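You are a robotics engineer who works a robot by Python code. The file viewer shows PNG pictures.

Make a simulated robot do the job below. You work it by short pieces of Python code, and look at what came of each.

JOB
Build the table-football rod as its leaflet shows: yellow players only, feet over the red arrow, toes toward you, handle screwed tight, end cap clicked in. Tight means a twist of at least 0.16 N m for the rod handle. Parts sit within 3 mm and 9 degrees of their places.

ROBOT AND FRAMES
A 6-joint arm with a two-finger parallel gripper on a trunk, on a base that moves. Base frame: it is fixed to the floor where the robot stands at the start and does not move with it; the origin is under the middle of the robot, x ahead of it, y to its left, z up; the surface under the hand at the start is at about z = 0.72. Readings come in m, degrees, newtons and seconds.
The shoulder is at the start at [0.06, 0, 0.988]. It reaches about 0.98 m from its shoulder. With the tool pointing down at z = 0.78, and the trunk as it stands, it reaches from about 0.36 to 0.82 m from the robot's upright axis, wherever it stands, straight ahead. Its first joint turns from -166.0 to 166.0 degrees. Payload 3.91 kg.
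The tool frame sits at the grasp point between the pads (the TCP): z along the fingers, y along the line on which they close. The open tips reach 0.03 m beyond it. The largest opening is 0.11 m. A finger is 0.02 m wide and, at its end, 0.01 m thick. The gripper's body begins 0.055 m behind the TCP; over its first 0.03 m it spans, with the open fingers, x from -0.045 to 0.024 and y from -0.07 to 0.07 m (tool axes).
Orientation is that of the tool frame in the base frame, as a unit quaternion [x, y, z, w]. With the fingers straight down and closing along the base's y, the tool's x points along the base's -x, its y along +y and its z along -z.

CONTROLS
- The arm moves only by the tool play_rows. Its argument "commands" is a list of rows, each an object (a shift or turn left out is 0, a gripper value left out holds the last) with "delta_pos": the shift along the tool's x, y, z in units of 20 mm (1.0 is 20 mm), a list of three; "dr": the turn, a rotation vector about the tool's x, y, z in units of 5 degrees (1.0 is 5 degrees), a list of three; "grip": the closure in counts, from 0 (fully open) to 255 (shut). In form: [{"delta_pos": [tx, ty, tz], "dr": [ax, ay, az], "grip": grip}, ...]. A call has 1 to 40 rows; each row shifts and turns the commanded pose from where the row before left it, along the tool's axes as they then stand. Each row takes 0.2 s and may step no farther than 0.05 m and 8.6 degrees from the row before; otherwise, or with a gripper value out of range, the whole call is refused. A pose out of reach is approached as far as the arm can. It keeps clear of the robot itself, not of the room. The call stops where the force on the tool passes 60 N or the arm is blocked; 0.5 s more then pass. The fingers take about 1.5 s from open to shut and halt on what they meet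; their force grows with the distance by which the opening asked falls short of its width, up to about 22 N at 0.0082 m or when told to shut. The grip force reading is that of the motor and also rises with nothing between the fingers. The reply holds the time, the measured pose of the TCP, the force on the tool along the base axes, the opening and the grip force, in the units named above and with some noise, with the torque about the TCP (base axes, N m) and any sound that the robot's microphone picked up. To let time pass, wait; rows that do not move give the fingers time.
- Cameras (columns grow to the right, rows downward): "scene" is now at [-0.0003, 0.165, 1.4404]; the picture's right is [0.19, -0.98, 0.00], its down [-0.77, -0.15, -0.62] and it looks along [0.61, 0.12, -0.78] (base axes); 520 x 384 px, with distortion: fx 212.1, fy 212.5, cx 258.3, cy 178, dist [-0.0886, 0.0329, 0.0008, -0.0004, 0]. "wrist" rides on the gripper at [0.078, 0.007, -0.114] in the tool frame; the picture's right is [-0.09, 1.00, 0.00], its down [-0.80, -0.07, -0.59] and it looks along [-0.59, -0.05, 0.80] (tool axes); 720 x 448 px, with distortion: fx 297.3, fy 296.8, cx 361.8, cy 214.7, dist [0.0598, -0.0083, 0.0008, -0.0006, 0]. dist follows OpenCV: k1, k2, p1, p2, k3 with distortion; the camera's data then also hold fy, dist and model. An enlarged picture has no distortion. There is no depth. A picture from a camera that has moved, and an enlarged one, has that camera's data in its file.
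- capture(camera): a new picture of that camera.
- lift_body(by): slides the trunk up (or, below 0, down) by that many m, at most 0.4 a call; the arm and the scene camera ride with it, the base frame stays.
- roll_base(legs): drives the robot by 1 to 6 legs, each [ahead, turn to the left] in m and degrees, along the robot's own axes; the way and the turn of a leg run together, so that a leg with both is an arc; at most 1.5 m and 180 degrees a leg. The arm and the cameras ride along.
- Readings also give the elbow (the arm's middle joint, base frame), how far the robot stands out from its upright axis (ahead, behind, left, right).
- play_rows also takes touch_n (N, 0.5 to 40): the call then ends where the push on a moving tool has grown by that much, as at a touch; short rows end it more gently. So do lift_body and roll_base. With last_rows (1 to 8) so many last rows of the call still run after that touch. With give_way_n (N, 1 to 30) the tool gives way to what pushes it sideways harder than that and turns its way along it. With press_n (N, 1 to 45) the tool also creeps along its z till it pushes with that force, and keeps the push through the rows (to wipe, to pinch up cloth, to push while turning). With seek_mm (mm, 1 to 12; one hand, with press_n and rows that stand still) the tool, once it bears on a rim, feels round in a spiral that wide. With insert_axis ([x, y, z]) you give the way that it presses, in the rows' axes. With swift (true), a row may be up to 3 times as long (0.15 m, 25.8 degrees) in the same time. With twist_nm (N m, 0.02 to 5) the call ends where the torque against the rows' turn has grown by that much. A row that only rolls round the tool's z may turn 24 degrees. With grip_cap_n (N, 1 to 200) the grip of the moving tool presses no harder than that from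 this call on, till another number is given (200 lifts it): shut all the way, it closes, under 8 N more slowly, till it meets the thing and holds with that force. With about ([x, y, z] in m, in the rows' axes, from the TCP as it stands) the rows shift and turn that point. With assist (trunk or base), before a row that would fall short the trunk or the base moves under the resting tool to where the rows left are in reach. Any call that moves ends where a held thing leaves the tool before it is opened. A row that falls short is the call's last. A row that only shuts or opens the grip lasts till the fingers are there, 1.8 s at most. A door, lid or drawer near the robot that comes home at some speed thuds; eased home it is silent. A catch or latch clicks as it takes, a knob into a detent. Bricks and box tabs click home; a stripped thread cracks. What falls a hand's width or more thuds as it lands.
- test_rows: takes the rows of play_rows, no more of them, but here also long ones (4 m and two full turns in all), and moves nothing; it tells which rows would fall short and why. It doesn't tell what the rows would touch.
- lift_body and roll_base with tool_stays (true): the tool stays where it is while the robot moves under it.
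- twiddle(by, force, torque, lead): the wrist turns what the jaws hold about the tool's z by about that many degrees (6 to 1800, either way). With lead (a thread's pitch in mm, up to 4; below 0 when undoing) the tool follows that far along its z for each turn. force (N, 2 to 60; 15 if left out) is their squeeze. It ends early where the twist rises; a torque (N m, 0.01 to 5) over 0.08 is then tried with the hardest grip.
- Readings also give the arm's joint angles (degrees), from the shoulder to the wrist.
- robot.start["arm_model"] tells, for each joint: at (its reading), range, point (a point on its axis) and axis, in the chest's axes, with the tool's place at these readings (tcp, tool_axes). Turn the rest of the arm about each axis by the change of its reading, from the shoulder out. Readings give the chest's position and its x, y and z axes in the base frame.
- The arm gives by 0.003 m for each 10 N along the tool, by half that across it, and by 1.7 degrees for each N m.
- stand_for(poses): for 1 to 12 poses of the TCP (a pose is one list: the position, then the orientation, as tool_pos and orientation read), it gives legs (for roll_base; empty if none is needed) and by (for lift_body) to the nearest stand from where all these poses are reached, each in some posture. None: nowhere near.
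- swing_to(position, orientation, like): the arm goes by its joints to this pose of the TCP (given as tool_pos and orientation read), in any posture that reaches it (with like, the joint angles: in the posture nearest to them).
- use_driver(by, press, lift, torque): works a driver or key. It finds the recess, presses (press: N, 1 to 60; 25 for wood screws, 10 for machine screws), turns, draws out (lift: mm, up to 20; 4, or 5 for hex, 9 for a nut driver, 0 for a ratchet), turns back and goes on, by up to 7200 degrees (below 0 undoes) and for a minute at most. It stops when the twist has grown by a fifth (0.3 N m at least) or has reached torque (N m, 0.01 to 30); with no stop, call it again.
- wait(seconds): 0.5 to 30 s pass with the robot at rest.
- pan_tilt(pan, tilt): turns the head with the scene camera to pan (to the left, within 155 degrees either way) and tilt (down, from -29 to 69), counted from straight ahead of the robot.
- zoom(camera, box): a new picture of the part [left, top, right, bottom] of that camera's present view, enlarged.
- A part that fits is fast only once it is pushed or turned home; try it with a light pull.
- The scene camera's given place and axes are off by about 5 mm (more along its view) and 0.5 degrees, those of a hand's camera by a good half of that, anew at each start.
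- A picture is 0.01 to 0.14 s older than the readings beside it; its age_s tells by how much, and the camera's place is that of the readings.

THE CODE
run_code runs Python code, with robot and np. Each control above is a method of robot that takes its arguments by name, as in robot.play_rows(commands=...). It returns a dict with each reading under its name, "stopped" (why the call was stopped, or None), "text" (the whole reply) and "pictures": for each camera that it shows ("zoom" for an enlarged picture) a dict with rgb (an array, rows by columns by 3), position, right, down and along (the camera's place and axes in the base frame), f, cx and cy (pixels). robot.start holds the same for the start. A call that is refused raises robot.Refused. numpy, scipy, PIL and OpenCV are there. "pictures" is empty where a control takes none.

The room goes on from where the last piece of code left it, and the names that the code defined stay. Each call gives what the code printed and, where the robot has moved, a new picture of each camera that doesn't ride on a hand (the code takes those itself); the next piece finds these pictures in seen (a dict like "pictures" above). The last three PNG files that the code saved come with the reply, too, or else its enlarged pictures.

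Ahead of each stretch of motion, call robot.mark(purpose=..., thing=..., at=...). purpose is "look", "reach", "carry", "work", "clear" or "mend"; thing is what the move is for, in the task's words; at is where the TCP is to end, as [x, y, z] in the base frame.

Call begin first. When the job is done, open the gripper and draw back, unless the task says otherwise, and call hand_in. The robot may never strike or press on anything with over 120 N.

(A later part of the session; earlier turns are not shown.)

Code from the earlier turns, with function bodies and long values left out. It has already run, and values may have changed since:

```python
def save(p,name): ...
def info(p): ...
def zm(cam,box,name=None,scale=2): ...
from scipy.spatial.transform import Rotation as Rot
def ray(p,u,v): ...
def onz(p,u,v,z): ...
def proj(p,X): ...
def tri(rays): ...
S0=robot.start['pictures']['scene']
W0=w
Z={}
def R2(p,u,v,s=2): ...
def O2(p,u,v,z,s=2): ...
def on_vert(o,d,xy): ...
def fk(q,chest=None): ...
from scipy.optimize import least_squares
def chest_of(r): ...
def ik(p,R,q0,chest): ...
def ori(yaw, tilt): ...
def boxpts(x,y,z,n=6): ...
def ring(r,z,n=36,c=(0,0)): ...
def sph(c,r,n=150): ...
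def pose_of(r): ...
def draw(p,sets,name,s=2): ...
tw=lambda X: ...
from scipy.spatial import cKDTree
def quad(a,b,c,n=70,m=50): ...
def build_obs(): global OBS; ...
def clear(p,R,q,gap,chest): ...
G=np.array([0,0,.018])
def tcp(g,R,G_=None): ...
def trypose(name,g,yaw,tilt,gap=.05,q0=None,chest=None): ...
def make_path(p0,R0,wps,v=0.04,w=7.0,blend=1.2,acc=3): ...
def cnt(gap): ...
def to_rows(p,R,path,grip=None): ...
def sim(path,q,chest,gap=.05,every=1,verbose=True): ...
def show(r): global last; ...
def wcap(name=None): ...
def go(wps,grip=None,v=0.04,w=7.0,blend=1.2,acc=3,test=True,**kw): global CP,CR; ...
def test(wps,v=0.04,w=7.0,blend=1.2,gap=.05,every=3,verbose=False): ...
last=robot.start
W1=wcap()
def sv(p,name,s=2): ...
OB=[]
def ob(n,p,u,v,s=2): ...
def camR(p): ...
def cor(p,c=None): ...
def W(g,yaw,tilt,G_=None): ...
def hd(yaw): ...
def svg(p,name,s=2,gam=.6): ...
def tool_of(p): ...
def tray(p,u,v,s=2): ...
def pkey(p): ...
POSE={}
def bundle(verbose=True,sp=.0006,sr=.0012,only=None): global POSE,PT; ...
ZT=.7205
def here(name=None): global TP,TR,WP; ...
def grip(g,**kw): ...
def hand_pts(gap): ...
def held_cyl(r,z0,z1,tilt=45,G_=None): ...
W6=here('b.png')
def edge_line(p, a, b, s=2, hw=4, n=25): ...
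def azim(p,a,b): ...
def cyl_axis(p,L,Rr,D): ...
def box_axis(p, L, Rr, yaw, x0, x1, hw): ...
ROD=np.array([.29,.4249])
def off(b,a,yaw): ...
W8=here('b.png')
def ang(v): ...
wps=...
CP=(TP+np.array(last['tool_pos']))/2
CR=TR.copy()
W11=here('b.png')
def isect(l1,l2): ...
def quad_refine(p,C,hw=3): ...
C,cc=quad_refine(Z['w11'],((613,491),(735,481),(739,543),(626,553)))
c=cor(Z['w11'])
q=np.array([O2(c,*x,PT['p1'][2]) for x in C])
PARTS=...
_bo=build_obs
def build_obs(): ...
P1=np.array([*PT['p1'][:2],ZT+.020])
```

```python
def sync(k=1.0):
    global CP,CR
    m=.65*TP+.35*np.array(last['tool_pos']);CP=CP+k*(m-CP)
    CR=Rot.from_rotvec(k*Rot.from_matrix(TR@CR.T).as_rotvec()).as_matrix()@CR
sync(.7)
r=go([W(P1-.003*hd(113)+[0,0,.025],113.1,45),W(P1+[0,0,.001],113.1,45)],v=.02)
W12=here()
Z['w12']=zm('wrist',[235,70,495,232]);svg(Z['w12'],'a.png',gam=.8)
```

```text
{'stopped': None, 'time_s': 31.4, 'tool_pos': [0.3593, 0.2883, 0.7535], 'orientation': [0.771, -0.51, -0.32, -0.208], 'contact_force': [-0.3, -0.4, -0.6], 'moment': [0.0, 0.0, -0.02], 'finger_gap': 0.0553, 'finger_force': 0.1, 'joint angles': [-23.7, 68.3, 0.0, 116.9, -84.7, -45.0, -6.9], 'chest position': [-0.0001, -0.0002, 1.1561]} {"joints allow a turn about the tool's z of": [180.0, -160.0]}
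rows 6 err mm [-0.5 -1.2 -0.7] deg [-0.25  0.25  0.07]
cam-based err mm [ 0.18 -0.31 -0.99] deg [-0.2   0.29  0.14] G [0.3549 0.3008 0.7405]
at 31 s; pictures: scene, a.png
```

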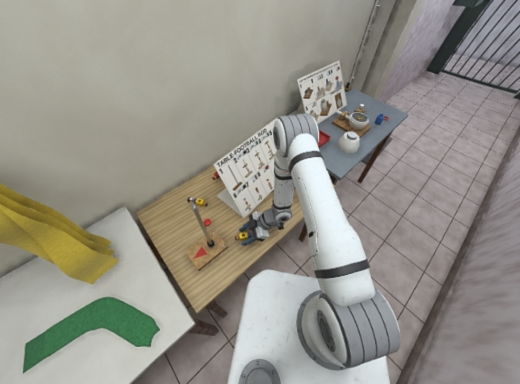

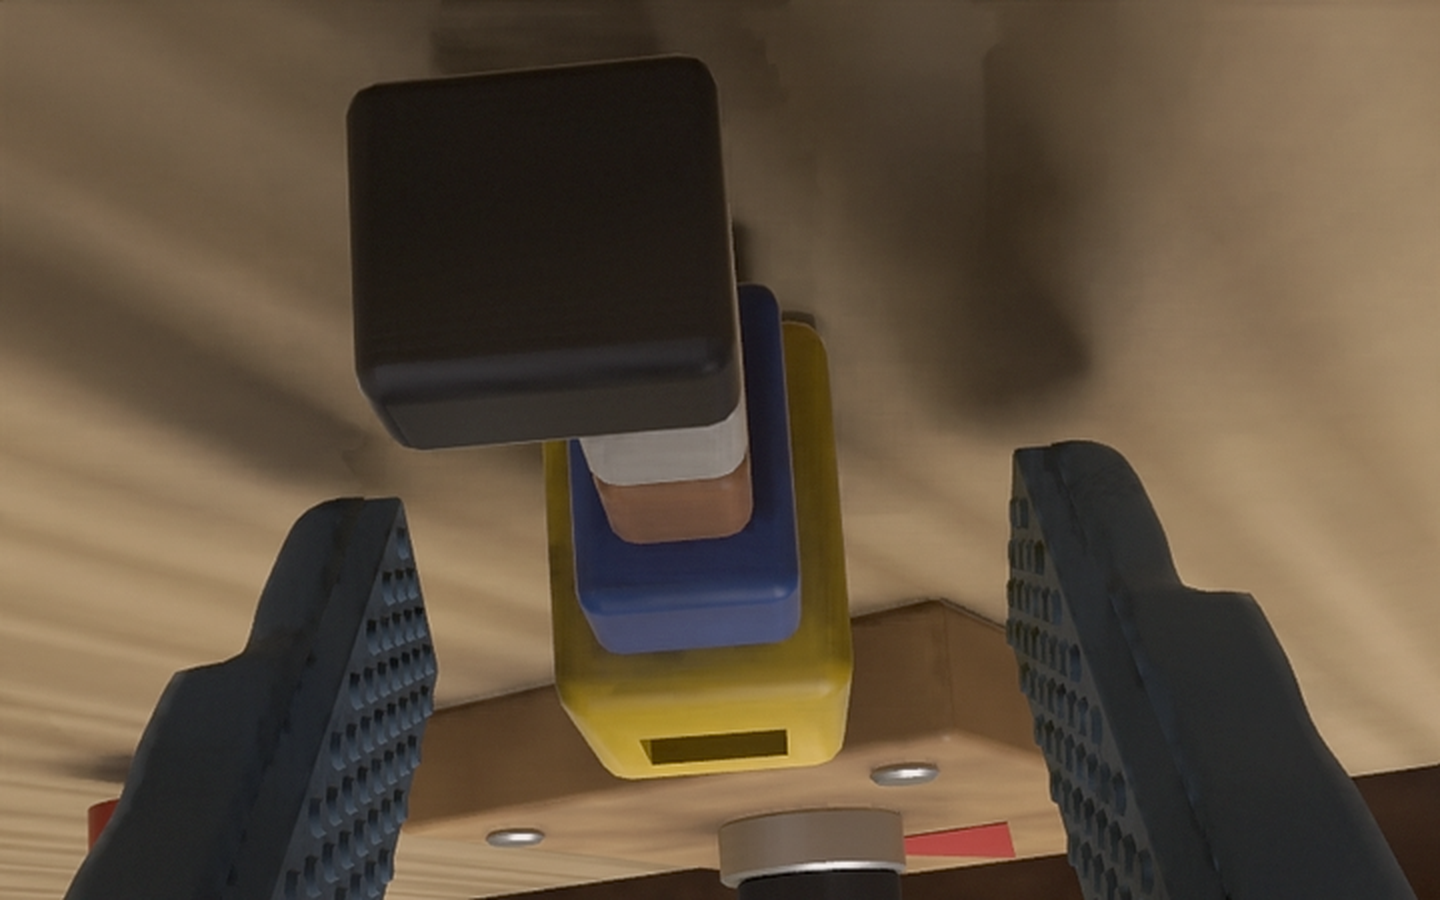

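```python
C,cc=quad_refine(Z['w12'],((639,740),(788,729),(788,754),(654,765)));ob('p1',Z['w12'],*cc);ob('sc_near',Z['w12'],904,779);ob('sc_far',Z['w12'],515,841);ob('a_near',Z['w12'],1008,823);ob('tip',Z['w12'],1014,855)
R_before=TR.copy()
grip(255)
W13=here()
Z['w13']=zm('wrist',[235,70,495,232]);svg(Z['w13'],'a.png',gam=.8)
def held_player(sign,tilt=45,z0=-.02):
    # sign +1: feet point along the hand's heading
    R=ori(0,tilt);X=np.vstack([boxpts((-.016,.02),(-.012,.012),(z0,z0+.032),4),boxpts((-.04,.075),(-.016,.016),(z0+.005,z0+.027),8)]);X[:,0]*=sign
    return X@R+G
HELD=held_player(-1)
ROD=np.array([.2905,.425]);build_obs()
wps=[W(P1+[0,0,.08],113,45),W([.37,.35,.98],70,45),W([.355,.39,1.10],25,45),W([.31,.42,1.115],-20,45),W([*ROD,1.108],-37.1,45),W([*ROD,1.092],-37.1,45)]
test(wps,gap=.024,verbose=True,every=2)
```

```text
{'stopped': None, 'time_s': 32.3, 'tool_pos': [0.3595, 0.2883, 0.7531], 'orientation': [0.771, -0.51, -0.32, -0.208], 'contact_force': [0.7, 0.3, 0.0], 'moment': [-0.01, 0.0, 0.05], 'finger_gap': 0.0236, 'finger_force': 21.8, 'joint angles': [-23.7, 68.3, 0.0, 116.9, -84.7, -45.0, -6.9], 'chest position': [-0.0, -0.0002, 1.1561]} {'mean force': [-0.12, -0.11, -0.01], "joints allow a turn about the tool's z of": [180.0, -160.0]}
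cam-based err mm [ 0.39 -0.32 -1.42] deg [-0.23  0.31  0.13] G [0.3551 0.3008 0.7401]
0 [0.36  0.289 0.767] [-24.  66.   0. 118. -85. -45.  -6.] 0.0 {'leaf': 0.073, 'rod': 0.091, 'parts': 0.024, 'tab': 0.014}
2 [0.36  0.291 0.83 ] [-24.  56.   0. 125. -86. -45.  -1.] 0.0 {'leaf': 0.096, 'rod': 0.088, 'parts': 0.073, 'tab': 0.077}
4 [0.362 0.305 0.885] [-27.  47.   0. 132. -73. -45.   1.] 0.0 {'leaf': 0.11, 'rod': 0.076, 'parts': 0.12, 'tab': 0.132}
6 [0.364 0.321 0.937] [-31.  38.   0. 138. -57. -43.   5.] 0.0 {'leaf': 0.116, 'rod': 0.071, 'parts': 0.173, 'tab': 0.183}
8 [0.365 0.337 0.987] [-38.  29.   0. 141. -41. -37.   9.] 0.0 {'leaf': 0.121, 'rod': 0.069, 'parts': 0.227, 'tab': 0.234}
10 [0.359 0.351 1.026] [-46.  21.   0. 143. -17. -29.   6.] 0.0 {'leaf': 0.131, 'rod': 0.053, 'parts': 0.266, 'tab': 0.273}
12 [0.353 0.366 1.063] [-55.  15.   0. 141.  22. -22. -12.] 0.0 {'leaf': 0.145, 'rod': 0.047, 'parts': 0.3, 'tab': 0.31}
14 [0.346 0.38  1.1  ] [-63.  12.   0. 136.  71. -24. -45.] 0.0 {'leaf': 0.163, 'rod': 0.042, 'parts': 0.334, 'tab': 0.347}
16 [0.334 0.393 1.116] [-69.  13.   0. 130.  98. -35. -56.] 0.0 {'leaf': 0.179, 'rod': 0.029, 'parts': 0.349, 'tab': 0.363}
18 [0.32  0.405 1.12 ] [-74.  17.   0. 124. 113. -47. -56.] 0.0 {'leaf': 0.189, 'rod': 0.023, 'parts': 0.353, 'tab': 0.367}
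20 [0.306 0.417 1.125] [-77.  21.   0. 116. 124. -58. -53.] 0.0 {'leaf': 0.201, 'rod': 0.024, 'parts': 0.358, 'tab': 0.372}
22 [0.292 0.427 1.125] [-78.  26.   0. 108. 133. -69. -49.] 0.0 {'leaf': 0.213, 'rod': 0.023, 'parts': 0.36, 'tab': 0.372}
24 [0.282 0.432 1.111] [-79.  30.   0. 103. 138. -74. -43.] 0.0 {'leaf': 0.218, 'rod': 0.009, 'parts': 0.348, 'tab': 0.358}
25 [0.28  0.433 1.105] [-79.  31.   0. 103. 139. -74. -42.] 0.0 {'leaf': 0.217, 'rod': 0.003, 'parts': 0.342, 'tab': 0.352}
rows 26 min clear {'leaf': 0.073, 'rod': 0.003, 'parts': 0.024, 'tab': 0.014} max joint step 25.6 ik err 0.0 end q [-79.  31.   0. 103. 139. -74. -42.]
every row is in reach
at 32 s; pictures: scene, a.png
```

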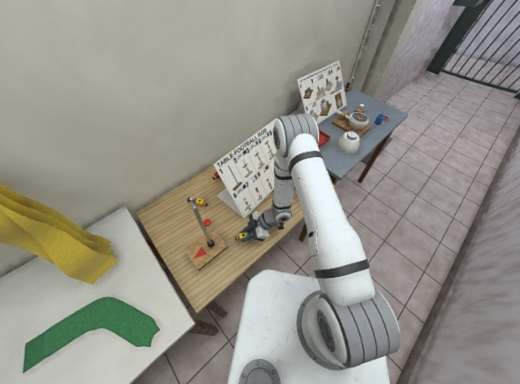

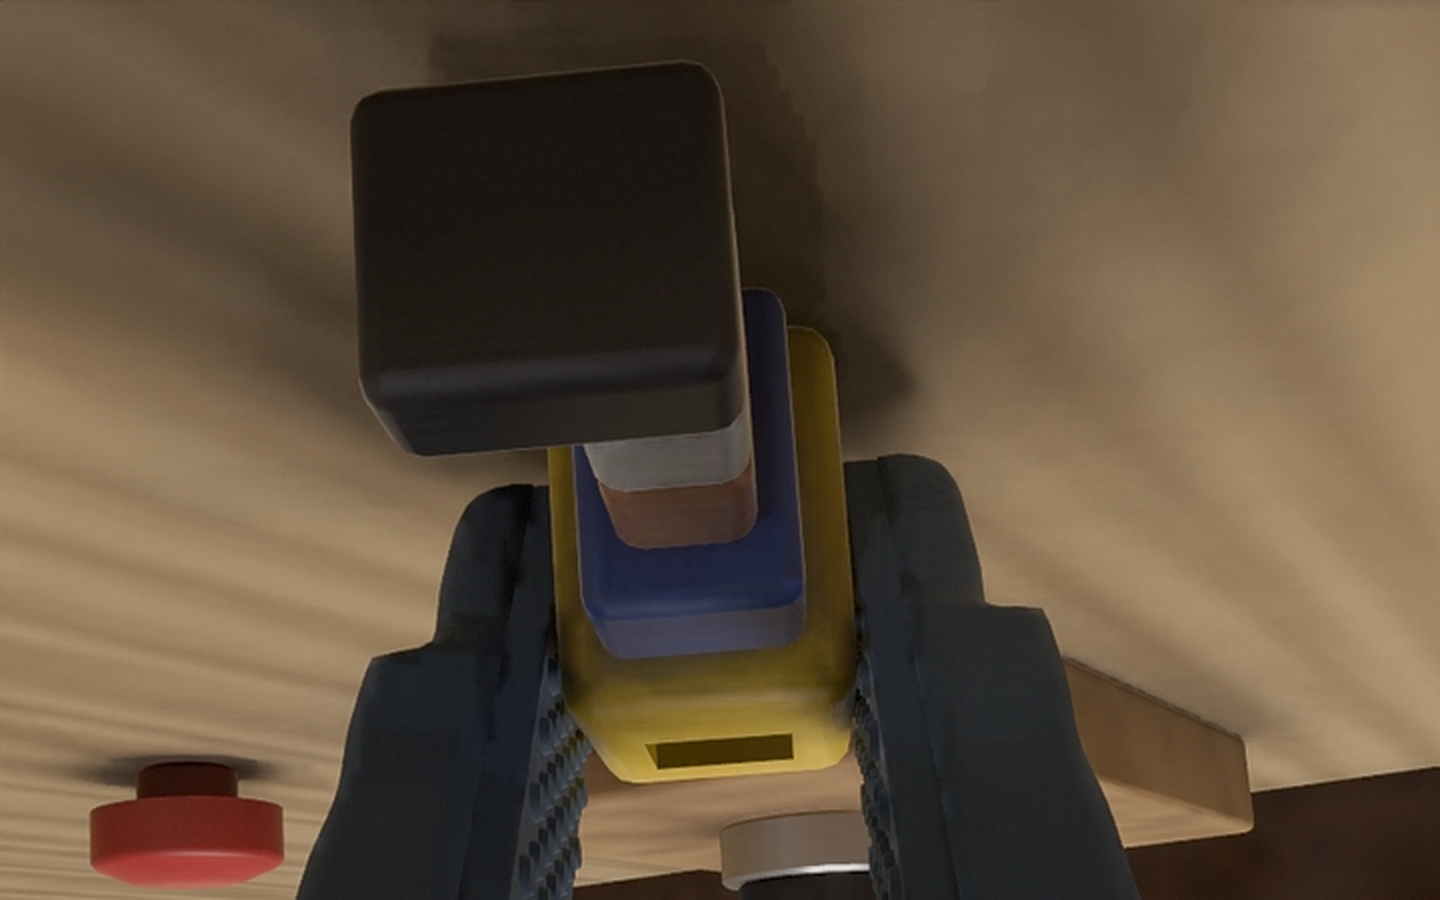

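```python
X,e=tri([R2(cor(S0),540,958,3),R2(cor(W0),1392,238),R2(cor(W11),1230,408)]);print('left table corner',X,e,(X[:2]-ROD)@hd(-37.1)[:2])
X,e=tri([R2(cor(S0),313,550,3),R2(cor(W6),948,150),R2(cor(W8),955,211)]);print('left table back corner',X,e,(X[:2]-ROD)@hd(-37.1)[:2])
Rg=TR.copy();print('tilt at grasp',np.degrees(np.arccos(-Rg[2,2])))
robot.mark(purpose='carry',thing='first yellow player',at=W([*ROD,.79],-37.1,45)[0].tolist())
sync(.5)
r=go(wps,v=.035)
W14=here('b.png')
Z['w14']=zm('wrist',[185,5,545,230]);svg(Z['w14'],'a.png',gam=.8)
zm('scene',[150,160,236,224],'c.png');
```

```text
left table corner [0.1019 0.3909 0.9595] [0.11761590041928251, 0.2372089188595128, 0.16267612229720568] -0.1298775854789815
left table back corner [0.3648 0.8601 0.7984] [0.0002234556405301537, 0.0005433065674975385, 0.000755938550647377] -0.20315804242914517
tilt at grasp 44.917231287518874
{'stopped': None, 'time_s': 38.2, 'tool_pos': [0.2776, 0.4302, 1.1041], 'orientation': [0.291, 0.876, -0.123, 0.364], 'contact_force': [0.8, 0.5, 0.3], 'moment': [0.02, -0.03, -0.03], 'finger_gap': 0.0236, 'finger_force': 22.1, 'joint angles': [-78.8, 31.0, 0.0, 103.8, 138.3, -73.9, -42.0], 'chest position': [-0.0002, -0.0003, 1.1561]} {"joints allow a turn about the tool's z of": [210.0, -130.0]}
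rows 27 err mm [-2.7 -2.5 -0.6] deg [-0.29 -0.03  0.26]
cam-based err mm [-1.25 -1.93 -2.08] deg [-0.3  -0.02  0.25] G [0.2893 0.4231 1.09  ]
at 38 s; pictures: scene, b.png, a.png, c.png
```

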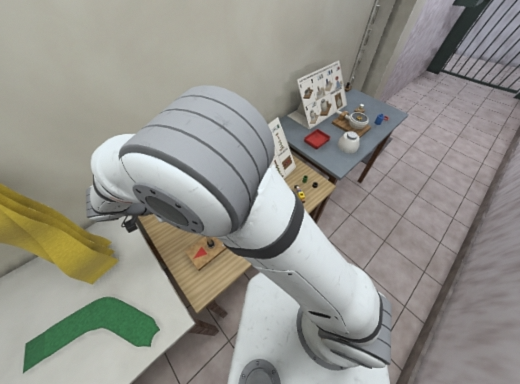

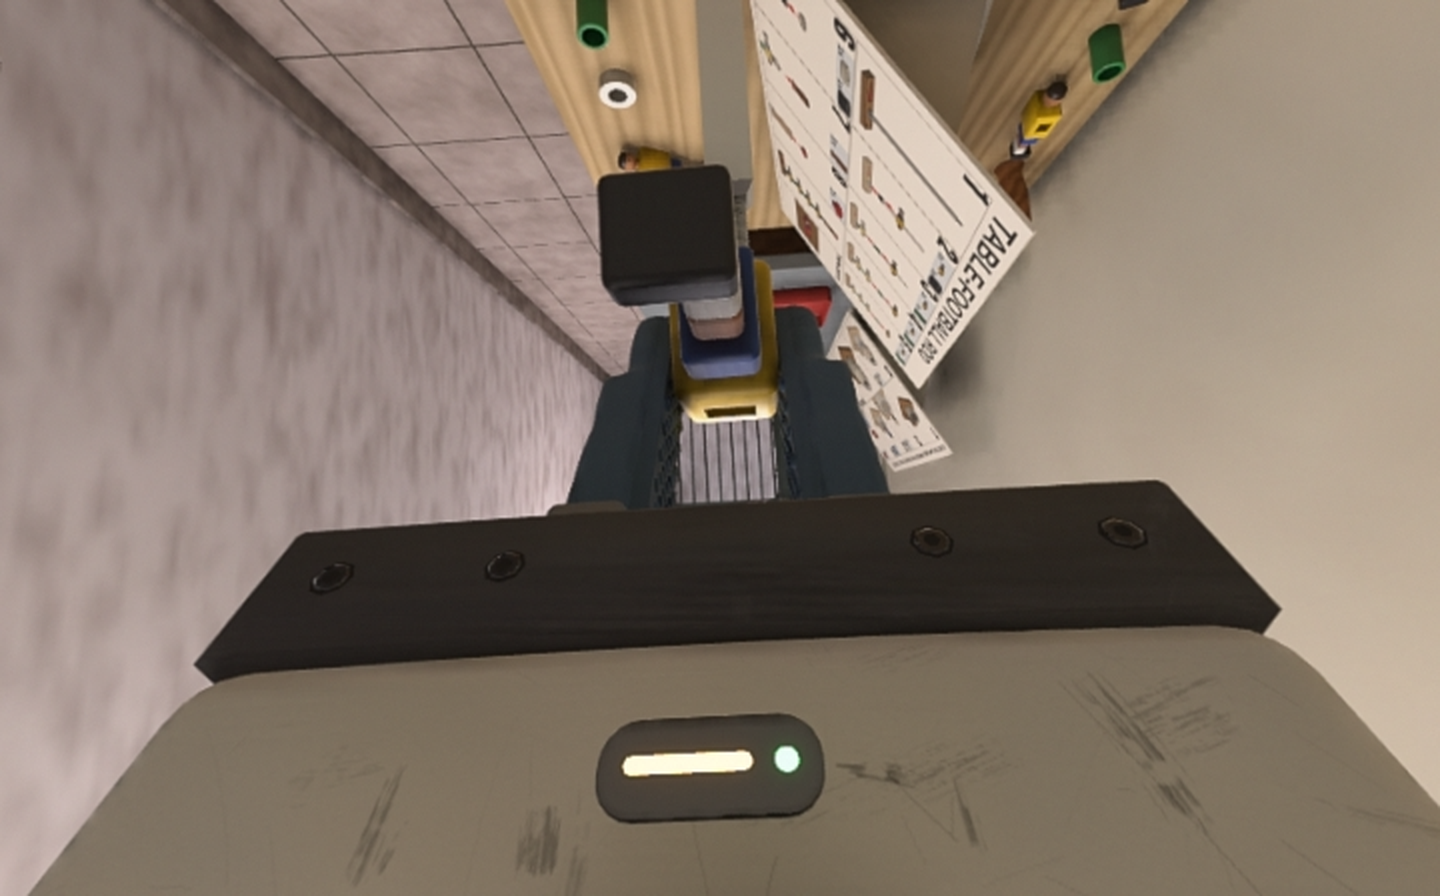

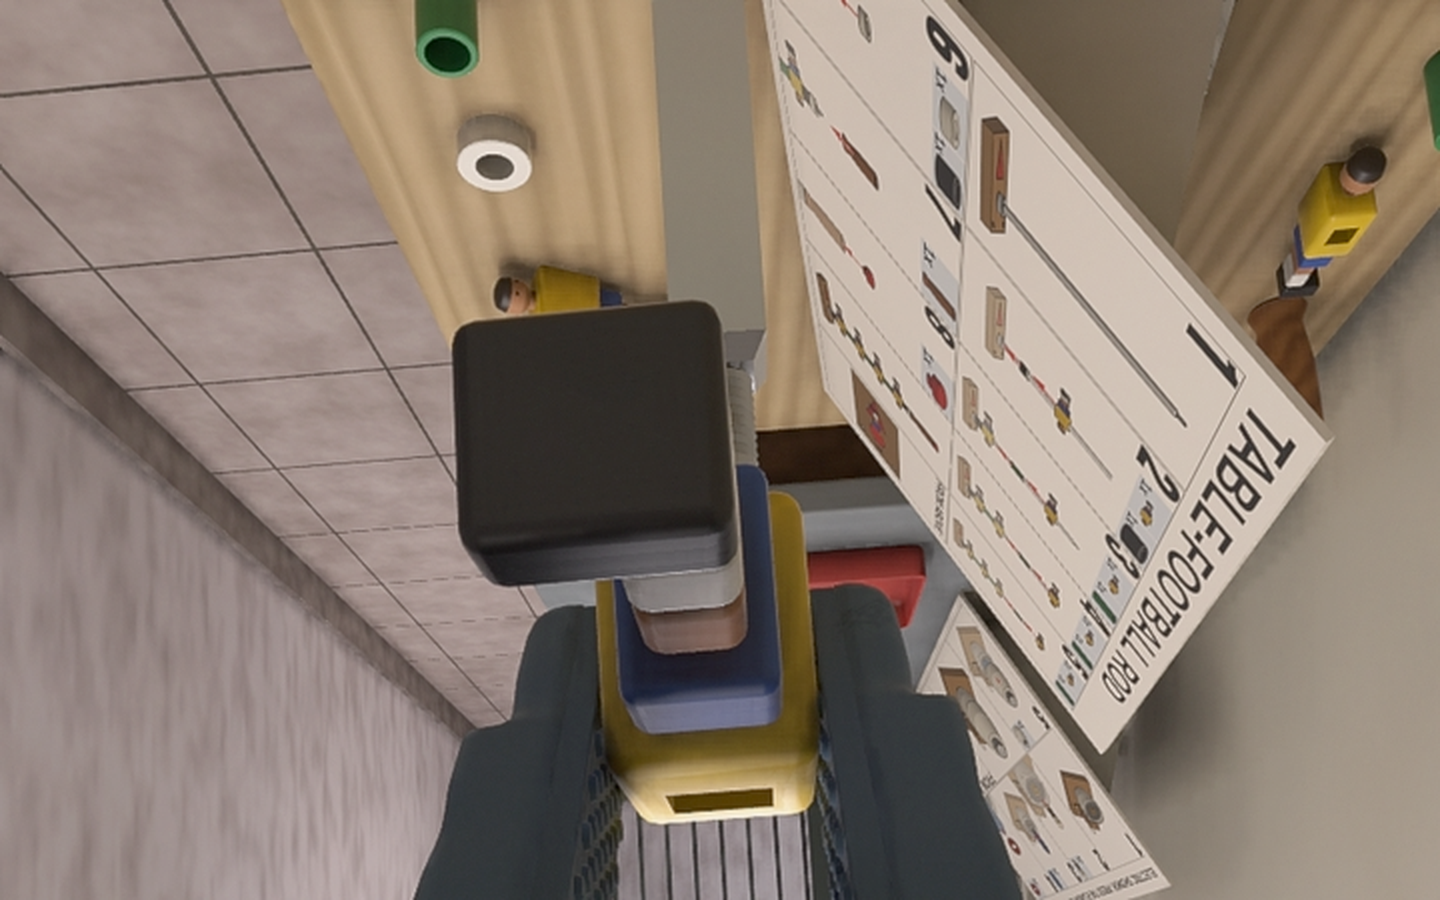

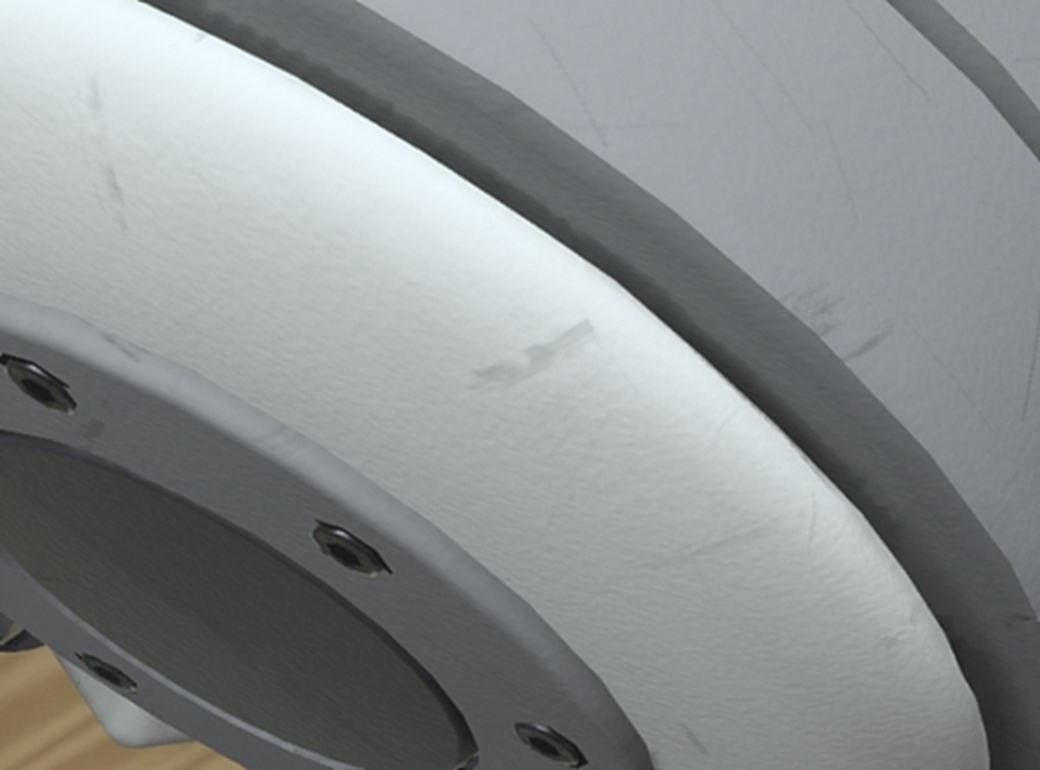

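```python
Z['w14r']=zm('wrist',[290,40,430,128]);svg(Z['w14r'],'a.png',gam=1)
Z['w14h']=zm('wrist',[305,150,425,225]);svg(Z['w14h'],'b.png',gam=1)
Z['w14b']=zm('wrist',[440,5,620,125]);svg(Z['w14b'],'c.png',gam=.8)
```

```text
at 38 s; pictures: a.png, b.png, c.png
```

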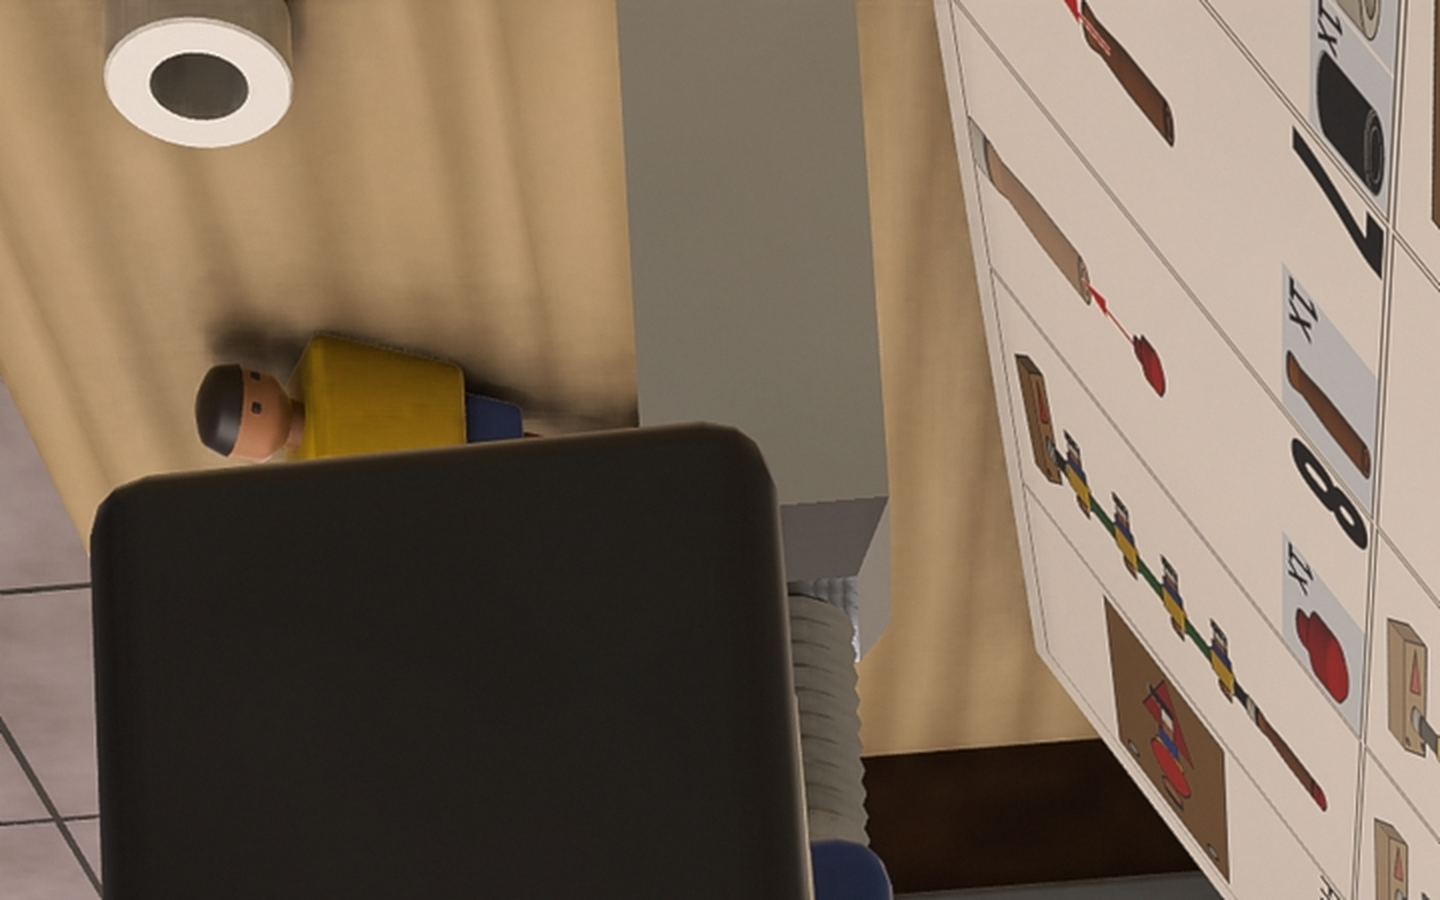

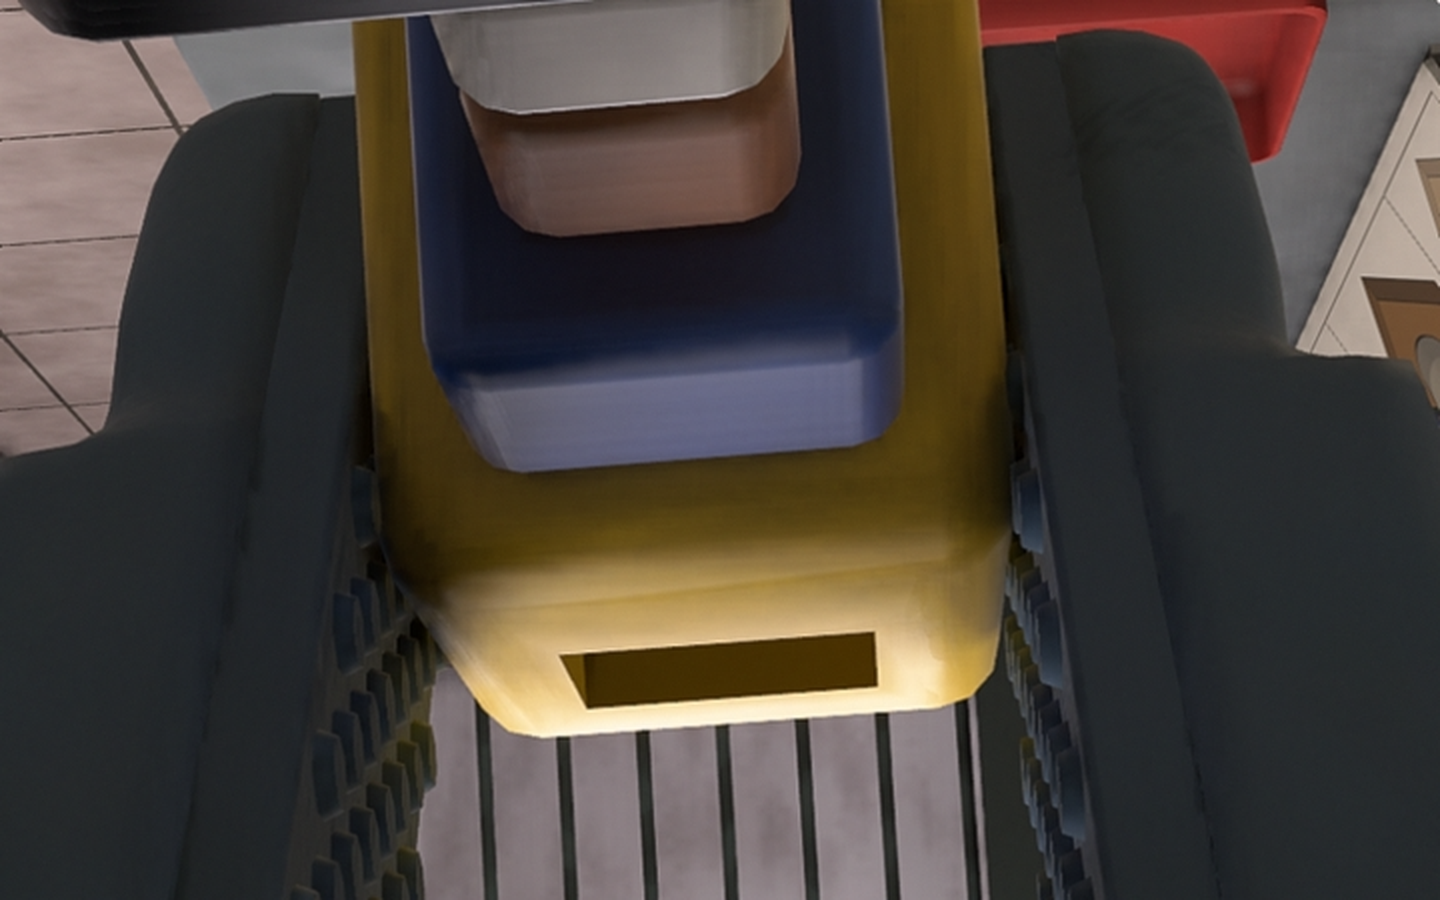

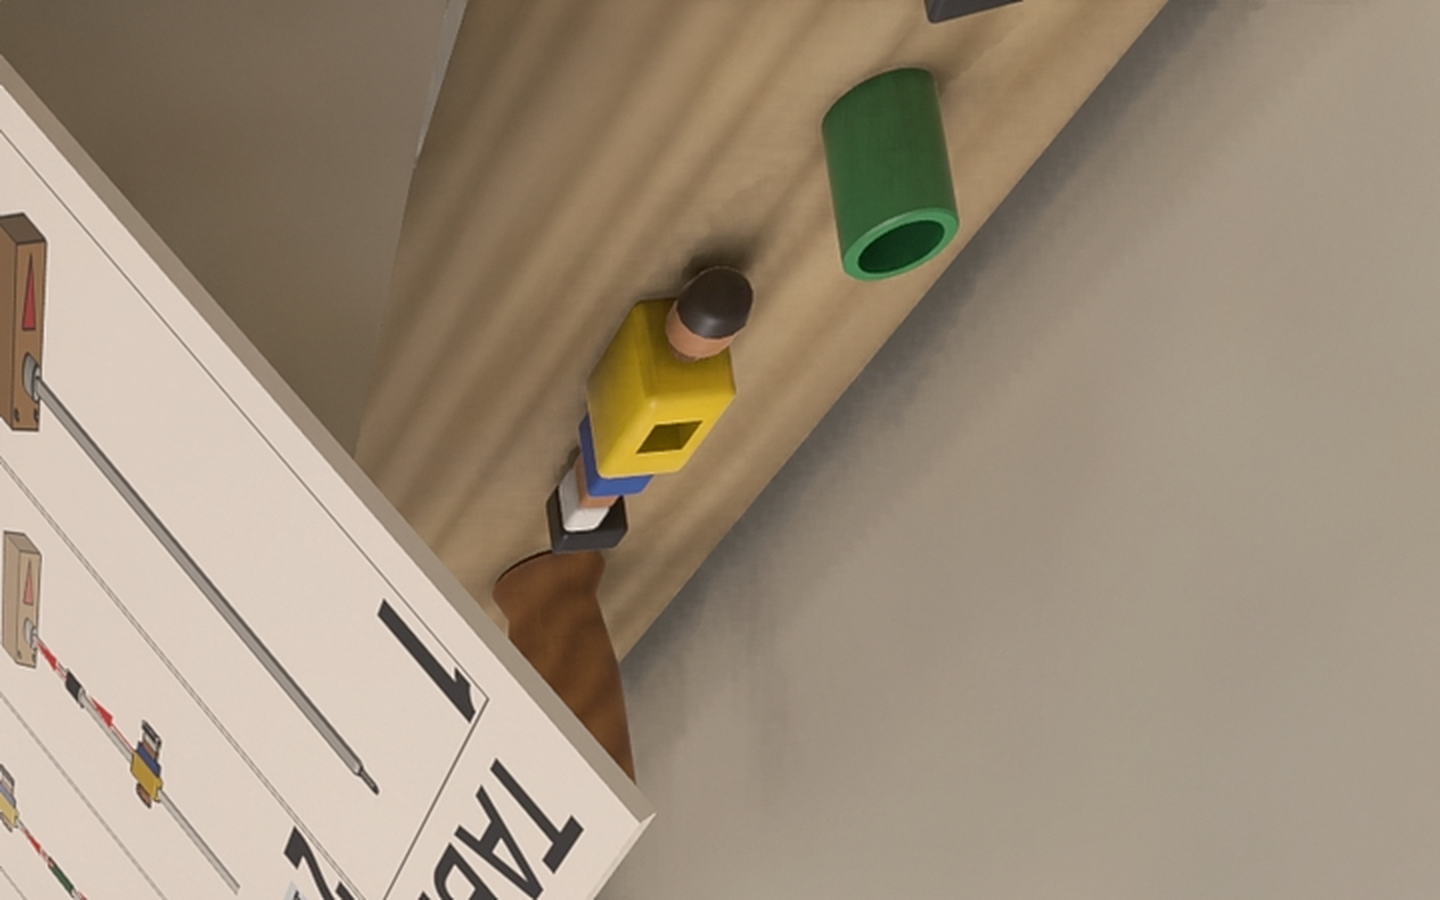

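```python
for k,a_ in dict(g3=(901,246),p4=(669,437),ltl=(640,823),gtl=(488,699)).items(): ob(k,Z['w14b'],*a_)
ob('g3',Z['w2_back'],718,441);ob('p4',Z['w2_back'],525,522);ob('wh',Z['w14r'],199,87);ob('g1',Z['w14'],447,53);ob('g78',Z['w14r'],969,118);ob('g89',Z['w14r'],991,267);ob('ltr',Z['w14'],1101,753);ob('ltr',Z['s_leaf'],551,47)
bundle(only=['g3','p4','ltl','ltr','wh','g1','stud'])
def hole_fit(p,C,yaw0,S=.0126):
    C,_=quad_refine(p,C);c=cor(p);uv=(C+.5)/2-.5
    def pts(x): return np.array([x[:3]+S/2*(i*hd(x[3])+j*hd(x[3]+90)) for i,j in ((-1,-1),(-1,1),(1,1),(1,-1))])
    o,d=R2(c,*C.mean(0))
    s=least_squares(lambda x:(proj(c,pts(x))-uv).ravel(),np.r_[o+.15*d,yaw0],x_scale=[.001,.001,.001,1])
    print('hole',s.x,'res px',np.abs(s.fun).max().round(2));return s.x
h=hole_fit(Z['w14h'],((558,655),(876,631),(878,686),(589,709)),-37)
b=box_axis(Z['w14r'],((616,5),(638,380)),((857,5),(887,480)),53,-.006,.006,.006)
b2=box_axis(Z['w14'],((652,5),(667,280)),((745,5),(763,320)),53,-.006,.006,.006)
d=off(b,h[:2],-37.1);d2=off(ROD,h[:2],-37.1)
print('hole in tool',TR.T@(h[:3]-TP),'at grasp',Rg.T@(PT['p1']-tool_of(W13)[0]))
up=TR@Rg.T@[0,0,1];print('part lean fwd,left deg',np.degrees(up@hd(-37.1)),np.degrees(up@hd(52.9)),'tool yaw',ang(TR[:,1])-90)
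print('torso edges',azim(Z['w14h'],(353,30),(372,400)),azim(Z['w14h'],(981,40),(1003,330)))
```

```text
wrist [-0.002   0.0014  0.0015  0.0021  0.0046 -0.0064] +- [0.0004 0.0005 0.0006 0.0012 0.0016 0.0013]
scene [ 0.0009  0.0023 -0.0036  0.0081  0.0006  0.0059]
rms mm 1.4139129165844149 cost 1605.1343255574538 dof 129
g1 [0.4463 0.1831 0.751 ] +- [0.9 0.6 1.3] ['s0.5', 'w0.6', 'w2.1']
g3 [0.7965 0.4775 0.7438] +- [2.  0.9 1.7] ['w0.3', 'w0.3']
ltl [0.529  0.4523 0.981 ] +- [0.7 0.5 0.7] ['s0.5', 'w0.1', 'w0.5', 'w0.5']
ltr [0.9066 0.2364 0.9763] +- [3.  1.3 1.3] ['w1.2', 's1.8']
p4 [0.8495 0.4158 0.7383] +- [2.3 0.9 1.8] ['w1.1', 'w1.2']
stud [0.2914 0.4255 1.0599] +- [1.1 1.2 1.1] ['s0.2', 's0.1', 'w0.0']
wh [0.5212 0.1234 0.7259] +- [0.9 0.7 1.2] ['s1.2', 's0.4', 's0.6', 'w0.8', 'w0.8', 'w1.3']
hole [  0.2882   0.4242   1.1028 -36.2346] res px 1.16
box [0.2898 0.4267] dist 0.1454 az -37.625 edge lean 0.21 0.16
box [0.2896 0.4268] dist 0.1451 az -37.659 edge lean 0.21 0.15
offset fwd -0.13 left 2.94 mm
offset fwd 1.42 left 2.02 mm
hole in tool [-0.008   0.0002  0.0078] at grasp [-0.0088  0.0005  0.0094]
part lean fwd,left deg -0.283316066204333 0.600056416256766 tool yaw -36.84656527711092
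torso edges (np.float64(-0.7745686599759867), np.float64(0.5739093662420405)) (np.float64(-0.5914661085026665), np.float64(0.6985141632743891))
at 38 s; pictures: none, as the robot has not moved
```

```python
OB=[o for o in OB if not(o[0]=='g78' and o[2] is Z['w14r'])]
bundle(only=['g3','p4','ltl','ltr','wh','g1','stud','g89'])
h=hole_fit(Z['w14h'],((558,655),(876,631),(878,686),(589,709)),-37)
b=box_axis(Z['w14r'],((616,5),(638,380)),((857,5),(887,480)),53,-.006,.006,.006)
b2=box_axis(Z['w14'],((652,5),(667,280)),((745,5),(763,320)),53,-.006,.006,.006)
d=off(b,h[:2],-37.1);d2=off(ROD,h[:2],-37.1)
print('hole in tool',TR.T@(h[:3]-TP),'at grasp',Rg.T@(PT['p1']-tool_of(W13)[0]))
up=TR@Rg.T@[0,0,1];print('part lean fwd,left deg',np.degrees(up@hd(-37.1)),np.degrees(up@hd(52.9)),'tool yaw',ang(TR[:,1])-90)
print('torso edges',azim(Z['w14h'],(353,30),(372,400)),azim(Z['w14h'],(981,40),(1003,330)))
for k in POSE: print(np.array(k),(POSE[k]*1000).round(1))
print(hole_fit(Z['w12'],((639,740),(788,729),(788,754),(654,765)),113),PT['p1'])
print(box_axis(Z['w6'],((581,5),(591,165)),((750,5),(760,150)),53,-.006,.006,.006))
```

```text
wrist [-0.0017  0.0001  0.0019 -0.0021  0.0016 -0.0013] +- [0.0004 0.0005 0.0006 0.0012 0.0016 0.0013]
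scene [-0.0007  0.0003 -0.0003  0.006   0.0012  0.0048]
rms mm 0.4133993596718737 cost 71.89843600221687 dof 127
g1 [0.4442 0.1846 0.7557] +- [0.8 0.6 1.3] ['s0.2', 'w0.1', 'w0.3']
g3 [0.7859 0.474  0.7566] +- [2.  0.8 1.7] ['w0.4', 'w0.4']
g89 [0.6673 0.1974 0.7303] +- [1.1 0.9 1.1] ['w0.1', 'w0.3', 'w0.1']
ltl [0.5258 0.4506 0.9843] +- [0.7 0.5 0.7] ['s0.3', 'w0.3', 'w0.1', 'w0.2']
ltr [0.8905 0.2378 0.9839] +- [2.9 1.3 1.3] ['w0.4', 's0.6']
p4 [0.8364 0.4134 0.7521] +- [2.2 0.9 1.8] ['w0.9', 'w0.9']
stud [0.2909 0.4249 1.0617] +- [1.1 1.2 1.1] ['s0.3', 's0.1', 'w0.0']
wh [0.5178 0.1258 0.7323] +- [0.9 0.7 1.2] ['s0.4', 's0.4', 's0.3', 'w0.0', 'w0.1', 'w0.2']
hole [  0.2883   0.424    1.1021 -36.5084] res px 1.18
box [0.2906 0.4264] dist 0.146 az -37.674 edge lean -0.04 -0.07
box [0.2904 0.4265] dist 0.1458 az -37.691 edge lean -0.05 -0.08
offset fwd 0.49 left 3.27 mm
offset fwd 1.21 left 2.11 mm
hole in tool [-0.0076  0.0001  0.0085] at grasp [-0.0087  0.      0.0101]
part lean fwd,left deg -0.283316066204333 0.600056416256766 tool yaw -36.84656527711092
torso edges (np.float64(-0.7770064941537406), np.float64(0.29920948736283176)) (np.float64(-0.5941495818787584), np.float64(0.46695247248271377))
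[-0.0003  0.165   1.4404] [-0.1 -0.1 -0.  -0.1 -0.1  0.1]
[0.1395 0.3345 1.3012] [-0.5  0.1  0.3 -0.  -1.   0.4]
[-0.0001  0.1651  1.6104] [0.1 0.1 0.  0.2 0.1 0. ]
[0.3304 0.3893 1.2744] [ 0.3  0.1  0.6 -0.1  1.5 -0.1]
[0.298  0.3298 0.8533] [ 0.7 -0.1 -0.4  0.4 -0.1 -0.1]
[0.3165 0.3439 0.7759] [-0.8  0.   0.  -0.1 -0.8 -0. ]
[0.1957 0.3112 1.1273] [-0.4  0.1 -0.1 -0.2 -0.6 -0.5]
[0.1954 0.3116 0.8054] [ 0.4 -0.1  0.3 -0.   0.2  0.2]
[0.4135 0.1429 0.8476] [-0.1 -0.  -0.2  0.   0.5 -0. ]
[0.4071 0.1616 0.7794] [ 0.2  0.1  0.2  0.2 -0.2 -0. ]
[0.1747 0.5181 1.1281] [-0.   0.4 -0.5 -0.6  0.5  0.1]
hole [  0.3558   0.2998   0.752  113.3843] res px 0.22
[  0.3558   0.2998   0.752  113.3843] [0.355  0.3013 0.7518]
box [0.2906 0.4255] dist 0.1467 az 50.953 edge lean -0.17 -0.15
[0.2906 0.4255]
at 38 s; pictures: none, as the robot has not moved
```

```python
def adj(d,rv=(0,0,0),G_=None):
    # commanded pose shifted by d and turned by rv (degrees, base axes) about the grasp point
    G_=G if G_ is None else G_
    R=Rot.from_rotvec(np.radians(rv)).as_matrix()@CR;return (CP+CR@G_+np.array(d,float)-R@G_,R)
d=.0033*hd(52.9);rv=.45*hd(-37.1)+.25*hd(52.9)+np.array([0,0,-.3])
r=go([adj(d+[0,0,-.006],rv),adj(d+[0,0,-.06],rv)],v=.005,acc=1,touch_n=14)
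W15=here()
Z['w15']=zm('wrist',[185,25,545,250]);svg(Z['w15'],'a.png',gam=.8)
```

```text
{'stopped': None, 'time_s': 41.2, 'tool_pos': [0.2807, 0.4336, 1.0434], 'orientation': [0.296, 0.875, -0.122, 0.362], 'contact_force': [-5.1, -3.8, 2.3], 'moment': [-0.01, 0.03, -0.03], 'finger_gap': 0.0236, 'finger_force': 21.9, 'joint angles': [-78.5, 37.1, 0.0, 104.2, 137.1, -68.8, -37.0], 'chest position': [-0.0001, -0.0011, 1.1602]} {"joints allow a turn about the tool's z of": [210.0, -130.0]}
rows 13 err mm [-1.7 -1.6 -1.4] deg [-0.43  0.1   0.04]
cam-based err mm [-0.67 -1.57 -1.56] deg [-0.4   0.11 -0.08] G [0.2918 0.426  1.0305]
at 41 s; pictures: scene, a.png
```

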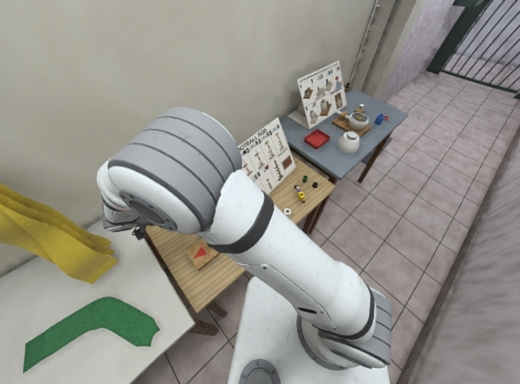

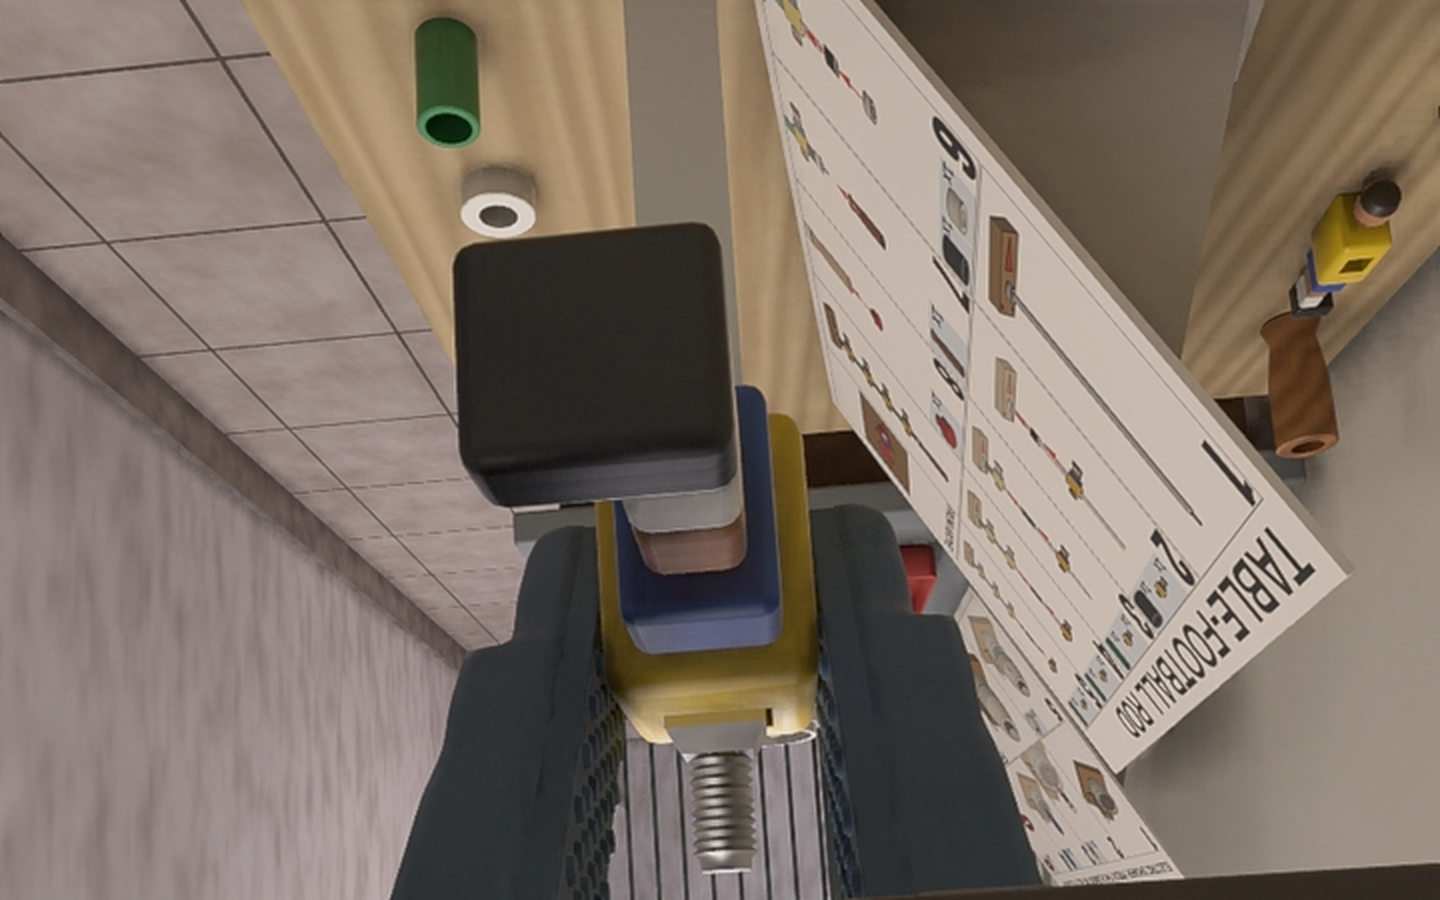

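```python
Z['w15b']=zm('wrist',[450,35,610,150]);svg(Z['w15b'],'b.png',gam=.8)
def slide(gz,v=.02):
    F=np.array(last['contact_force']);g=(.65*TP+.35*np.array(last['tool_pos'])+TR@G)[2];d=np.r_[F[:2]*.0002,0]
    wps=[(CP+d+[0,0,-.01],CR),(CP+d+[0,0,gz-g],CR)]
    t=robot.test_rows(commands=to_rows(CP,CR,make_path(CP,CR,wps,v)))['text'];print(t)
    assert t.startswith('every')
    return go(wps,v=v)
HELD=np.zeros((0,3));test([(CP+[0,0,-.24],CR)],gap=.024)
r=slide(.7915)
W16=here()
Z['w16']=zm('wrist',[185,25,545,250]);svg(Z['w16'],'a.png',gam=.8)
zm('scene',[160,205,246,269],'c.png');
```

```text
rows 8 min clear {'leaf': 0.17, 'rod': 0.0, 'parts': 0.077, 'tab': 0.056} max joint step 5.0 ik err 0.0 end q [-78.  66.   0.  96. 129. -55. -20.]
every row is in reach
every row is in reach
{'stopped': None, 'time_s': 44.5, 'tool_pos': [0.2807, 0.4334, 0.805], 'orientation': [0.296, 0.875, -0.122, 0.362], 'contact_force': [-0.4, -2.5, 0.4], 'moment': [0.0, 0.03, -0.07], 'finger_gap': 0.0236, 'finger_force': 21.7, 'joint angles': [-78.5, 65.5, 0.0, 96.3, 128.9, -54.7, -20.0], 'chest position': [0.0004, -0.0007, 1.1602]} {"joints allow a turn about the tool's z of": [190.0, -150.0]}
rows 14 err mm [-0.6 -1.1 -0.7] deg [-0.43  0.1   0.04]
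cam-based err mm [-0.57 -1.14 -1.63] deg [-0.38  0.09 -0.1 ] G [0.2909 0.4256 0.7914]
at 44 s; pictures: scene, b.png, a.png, c.png
```

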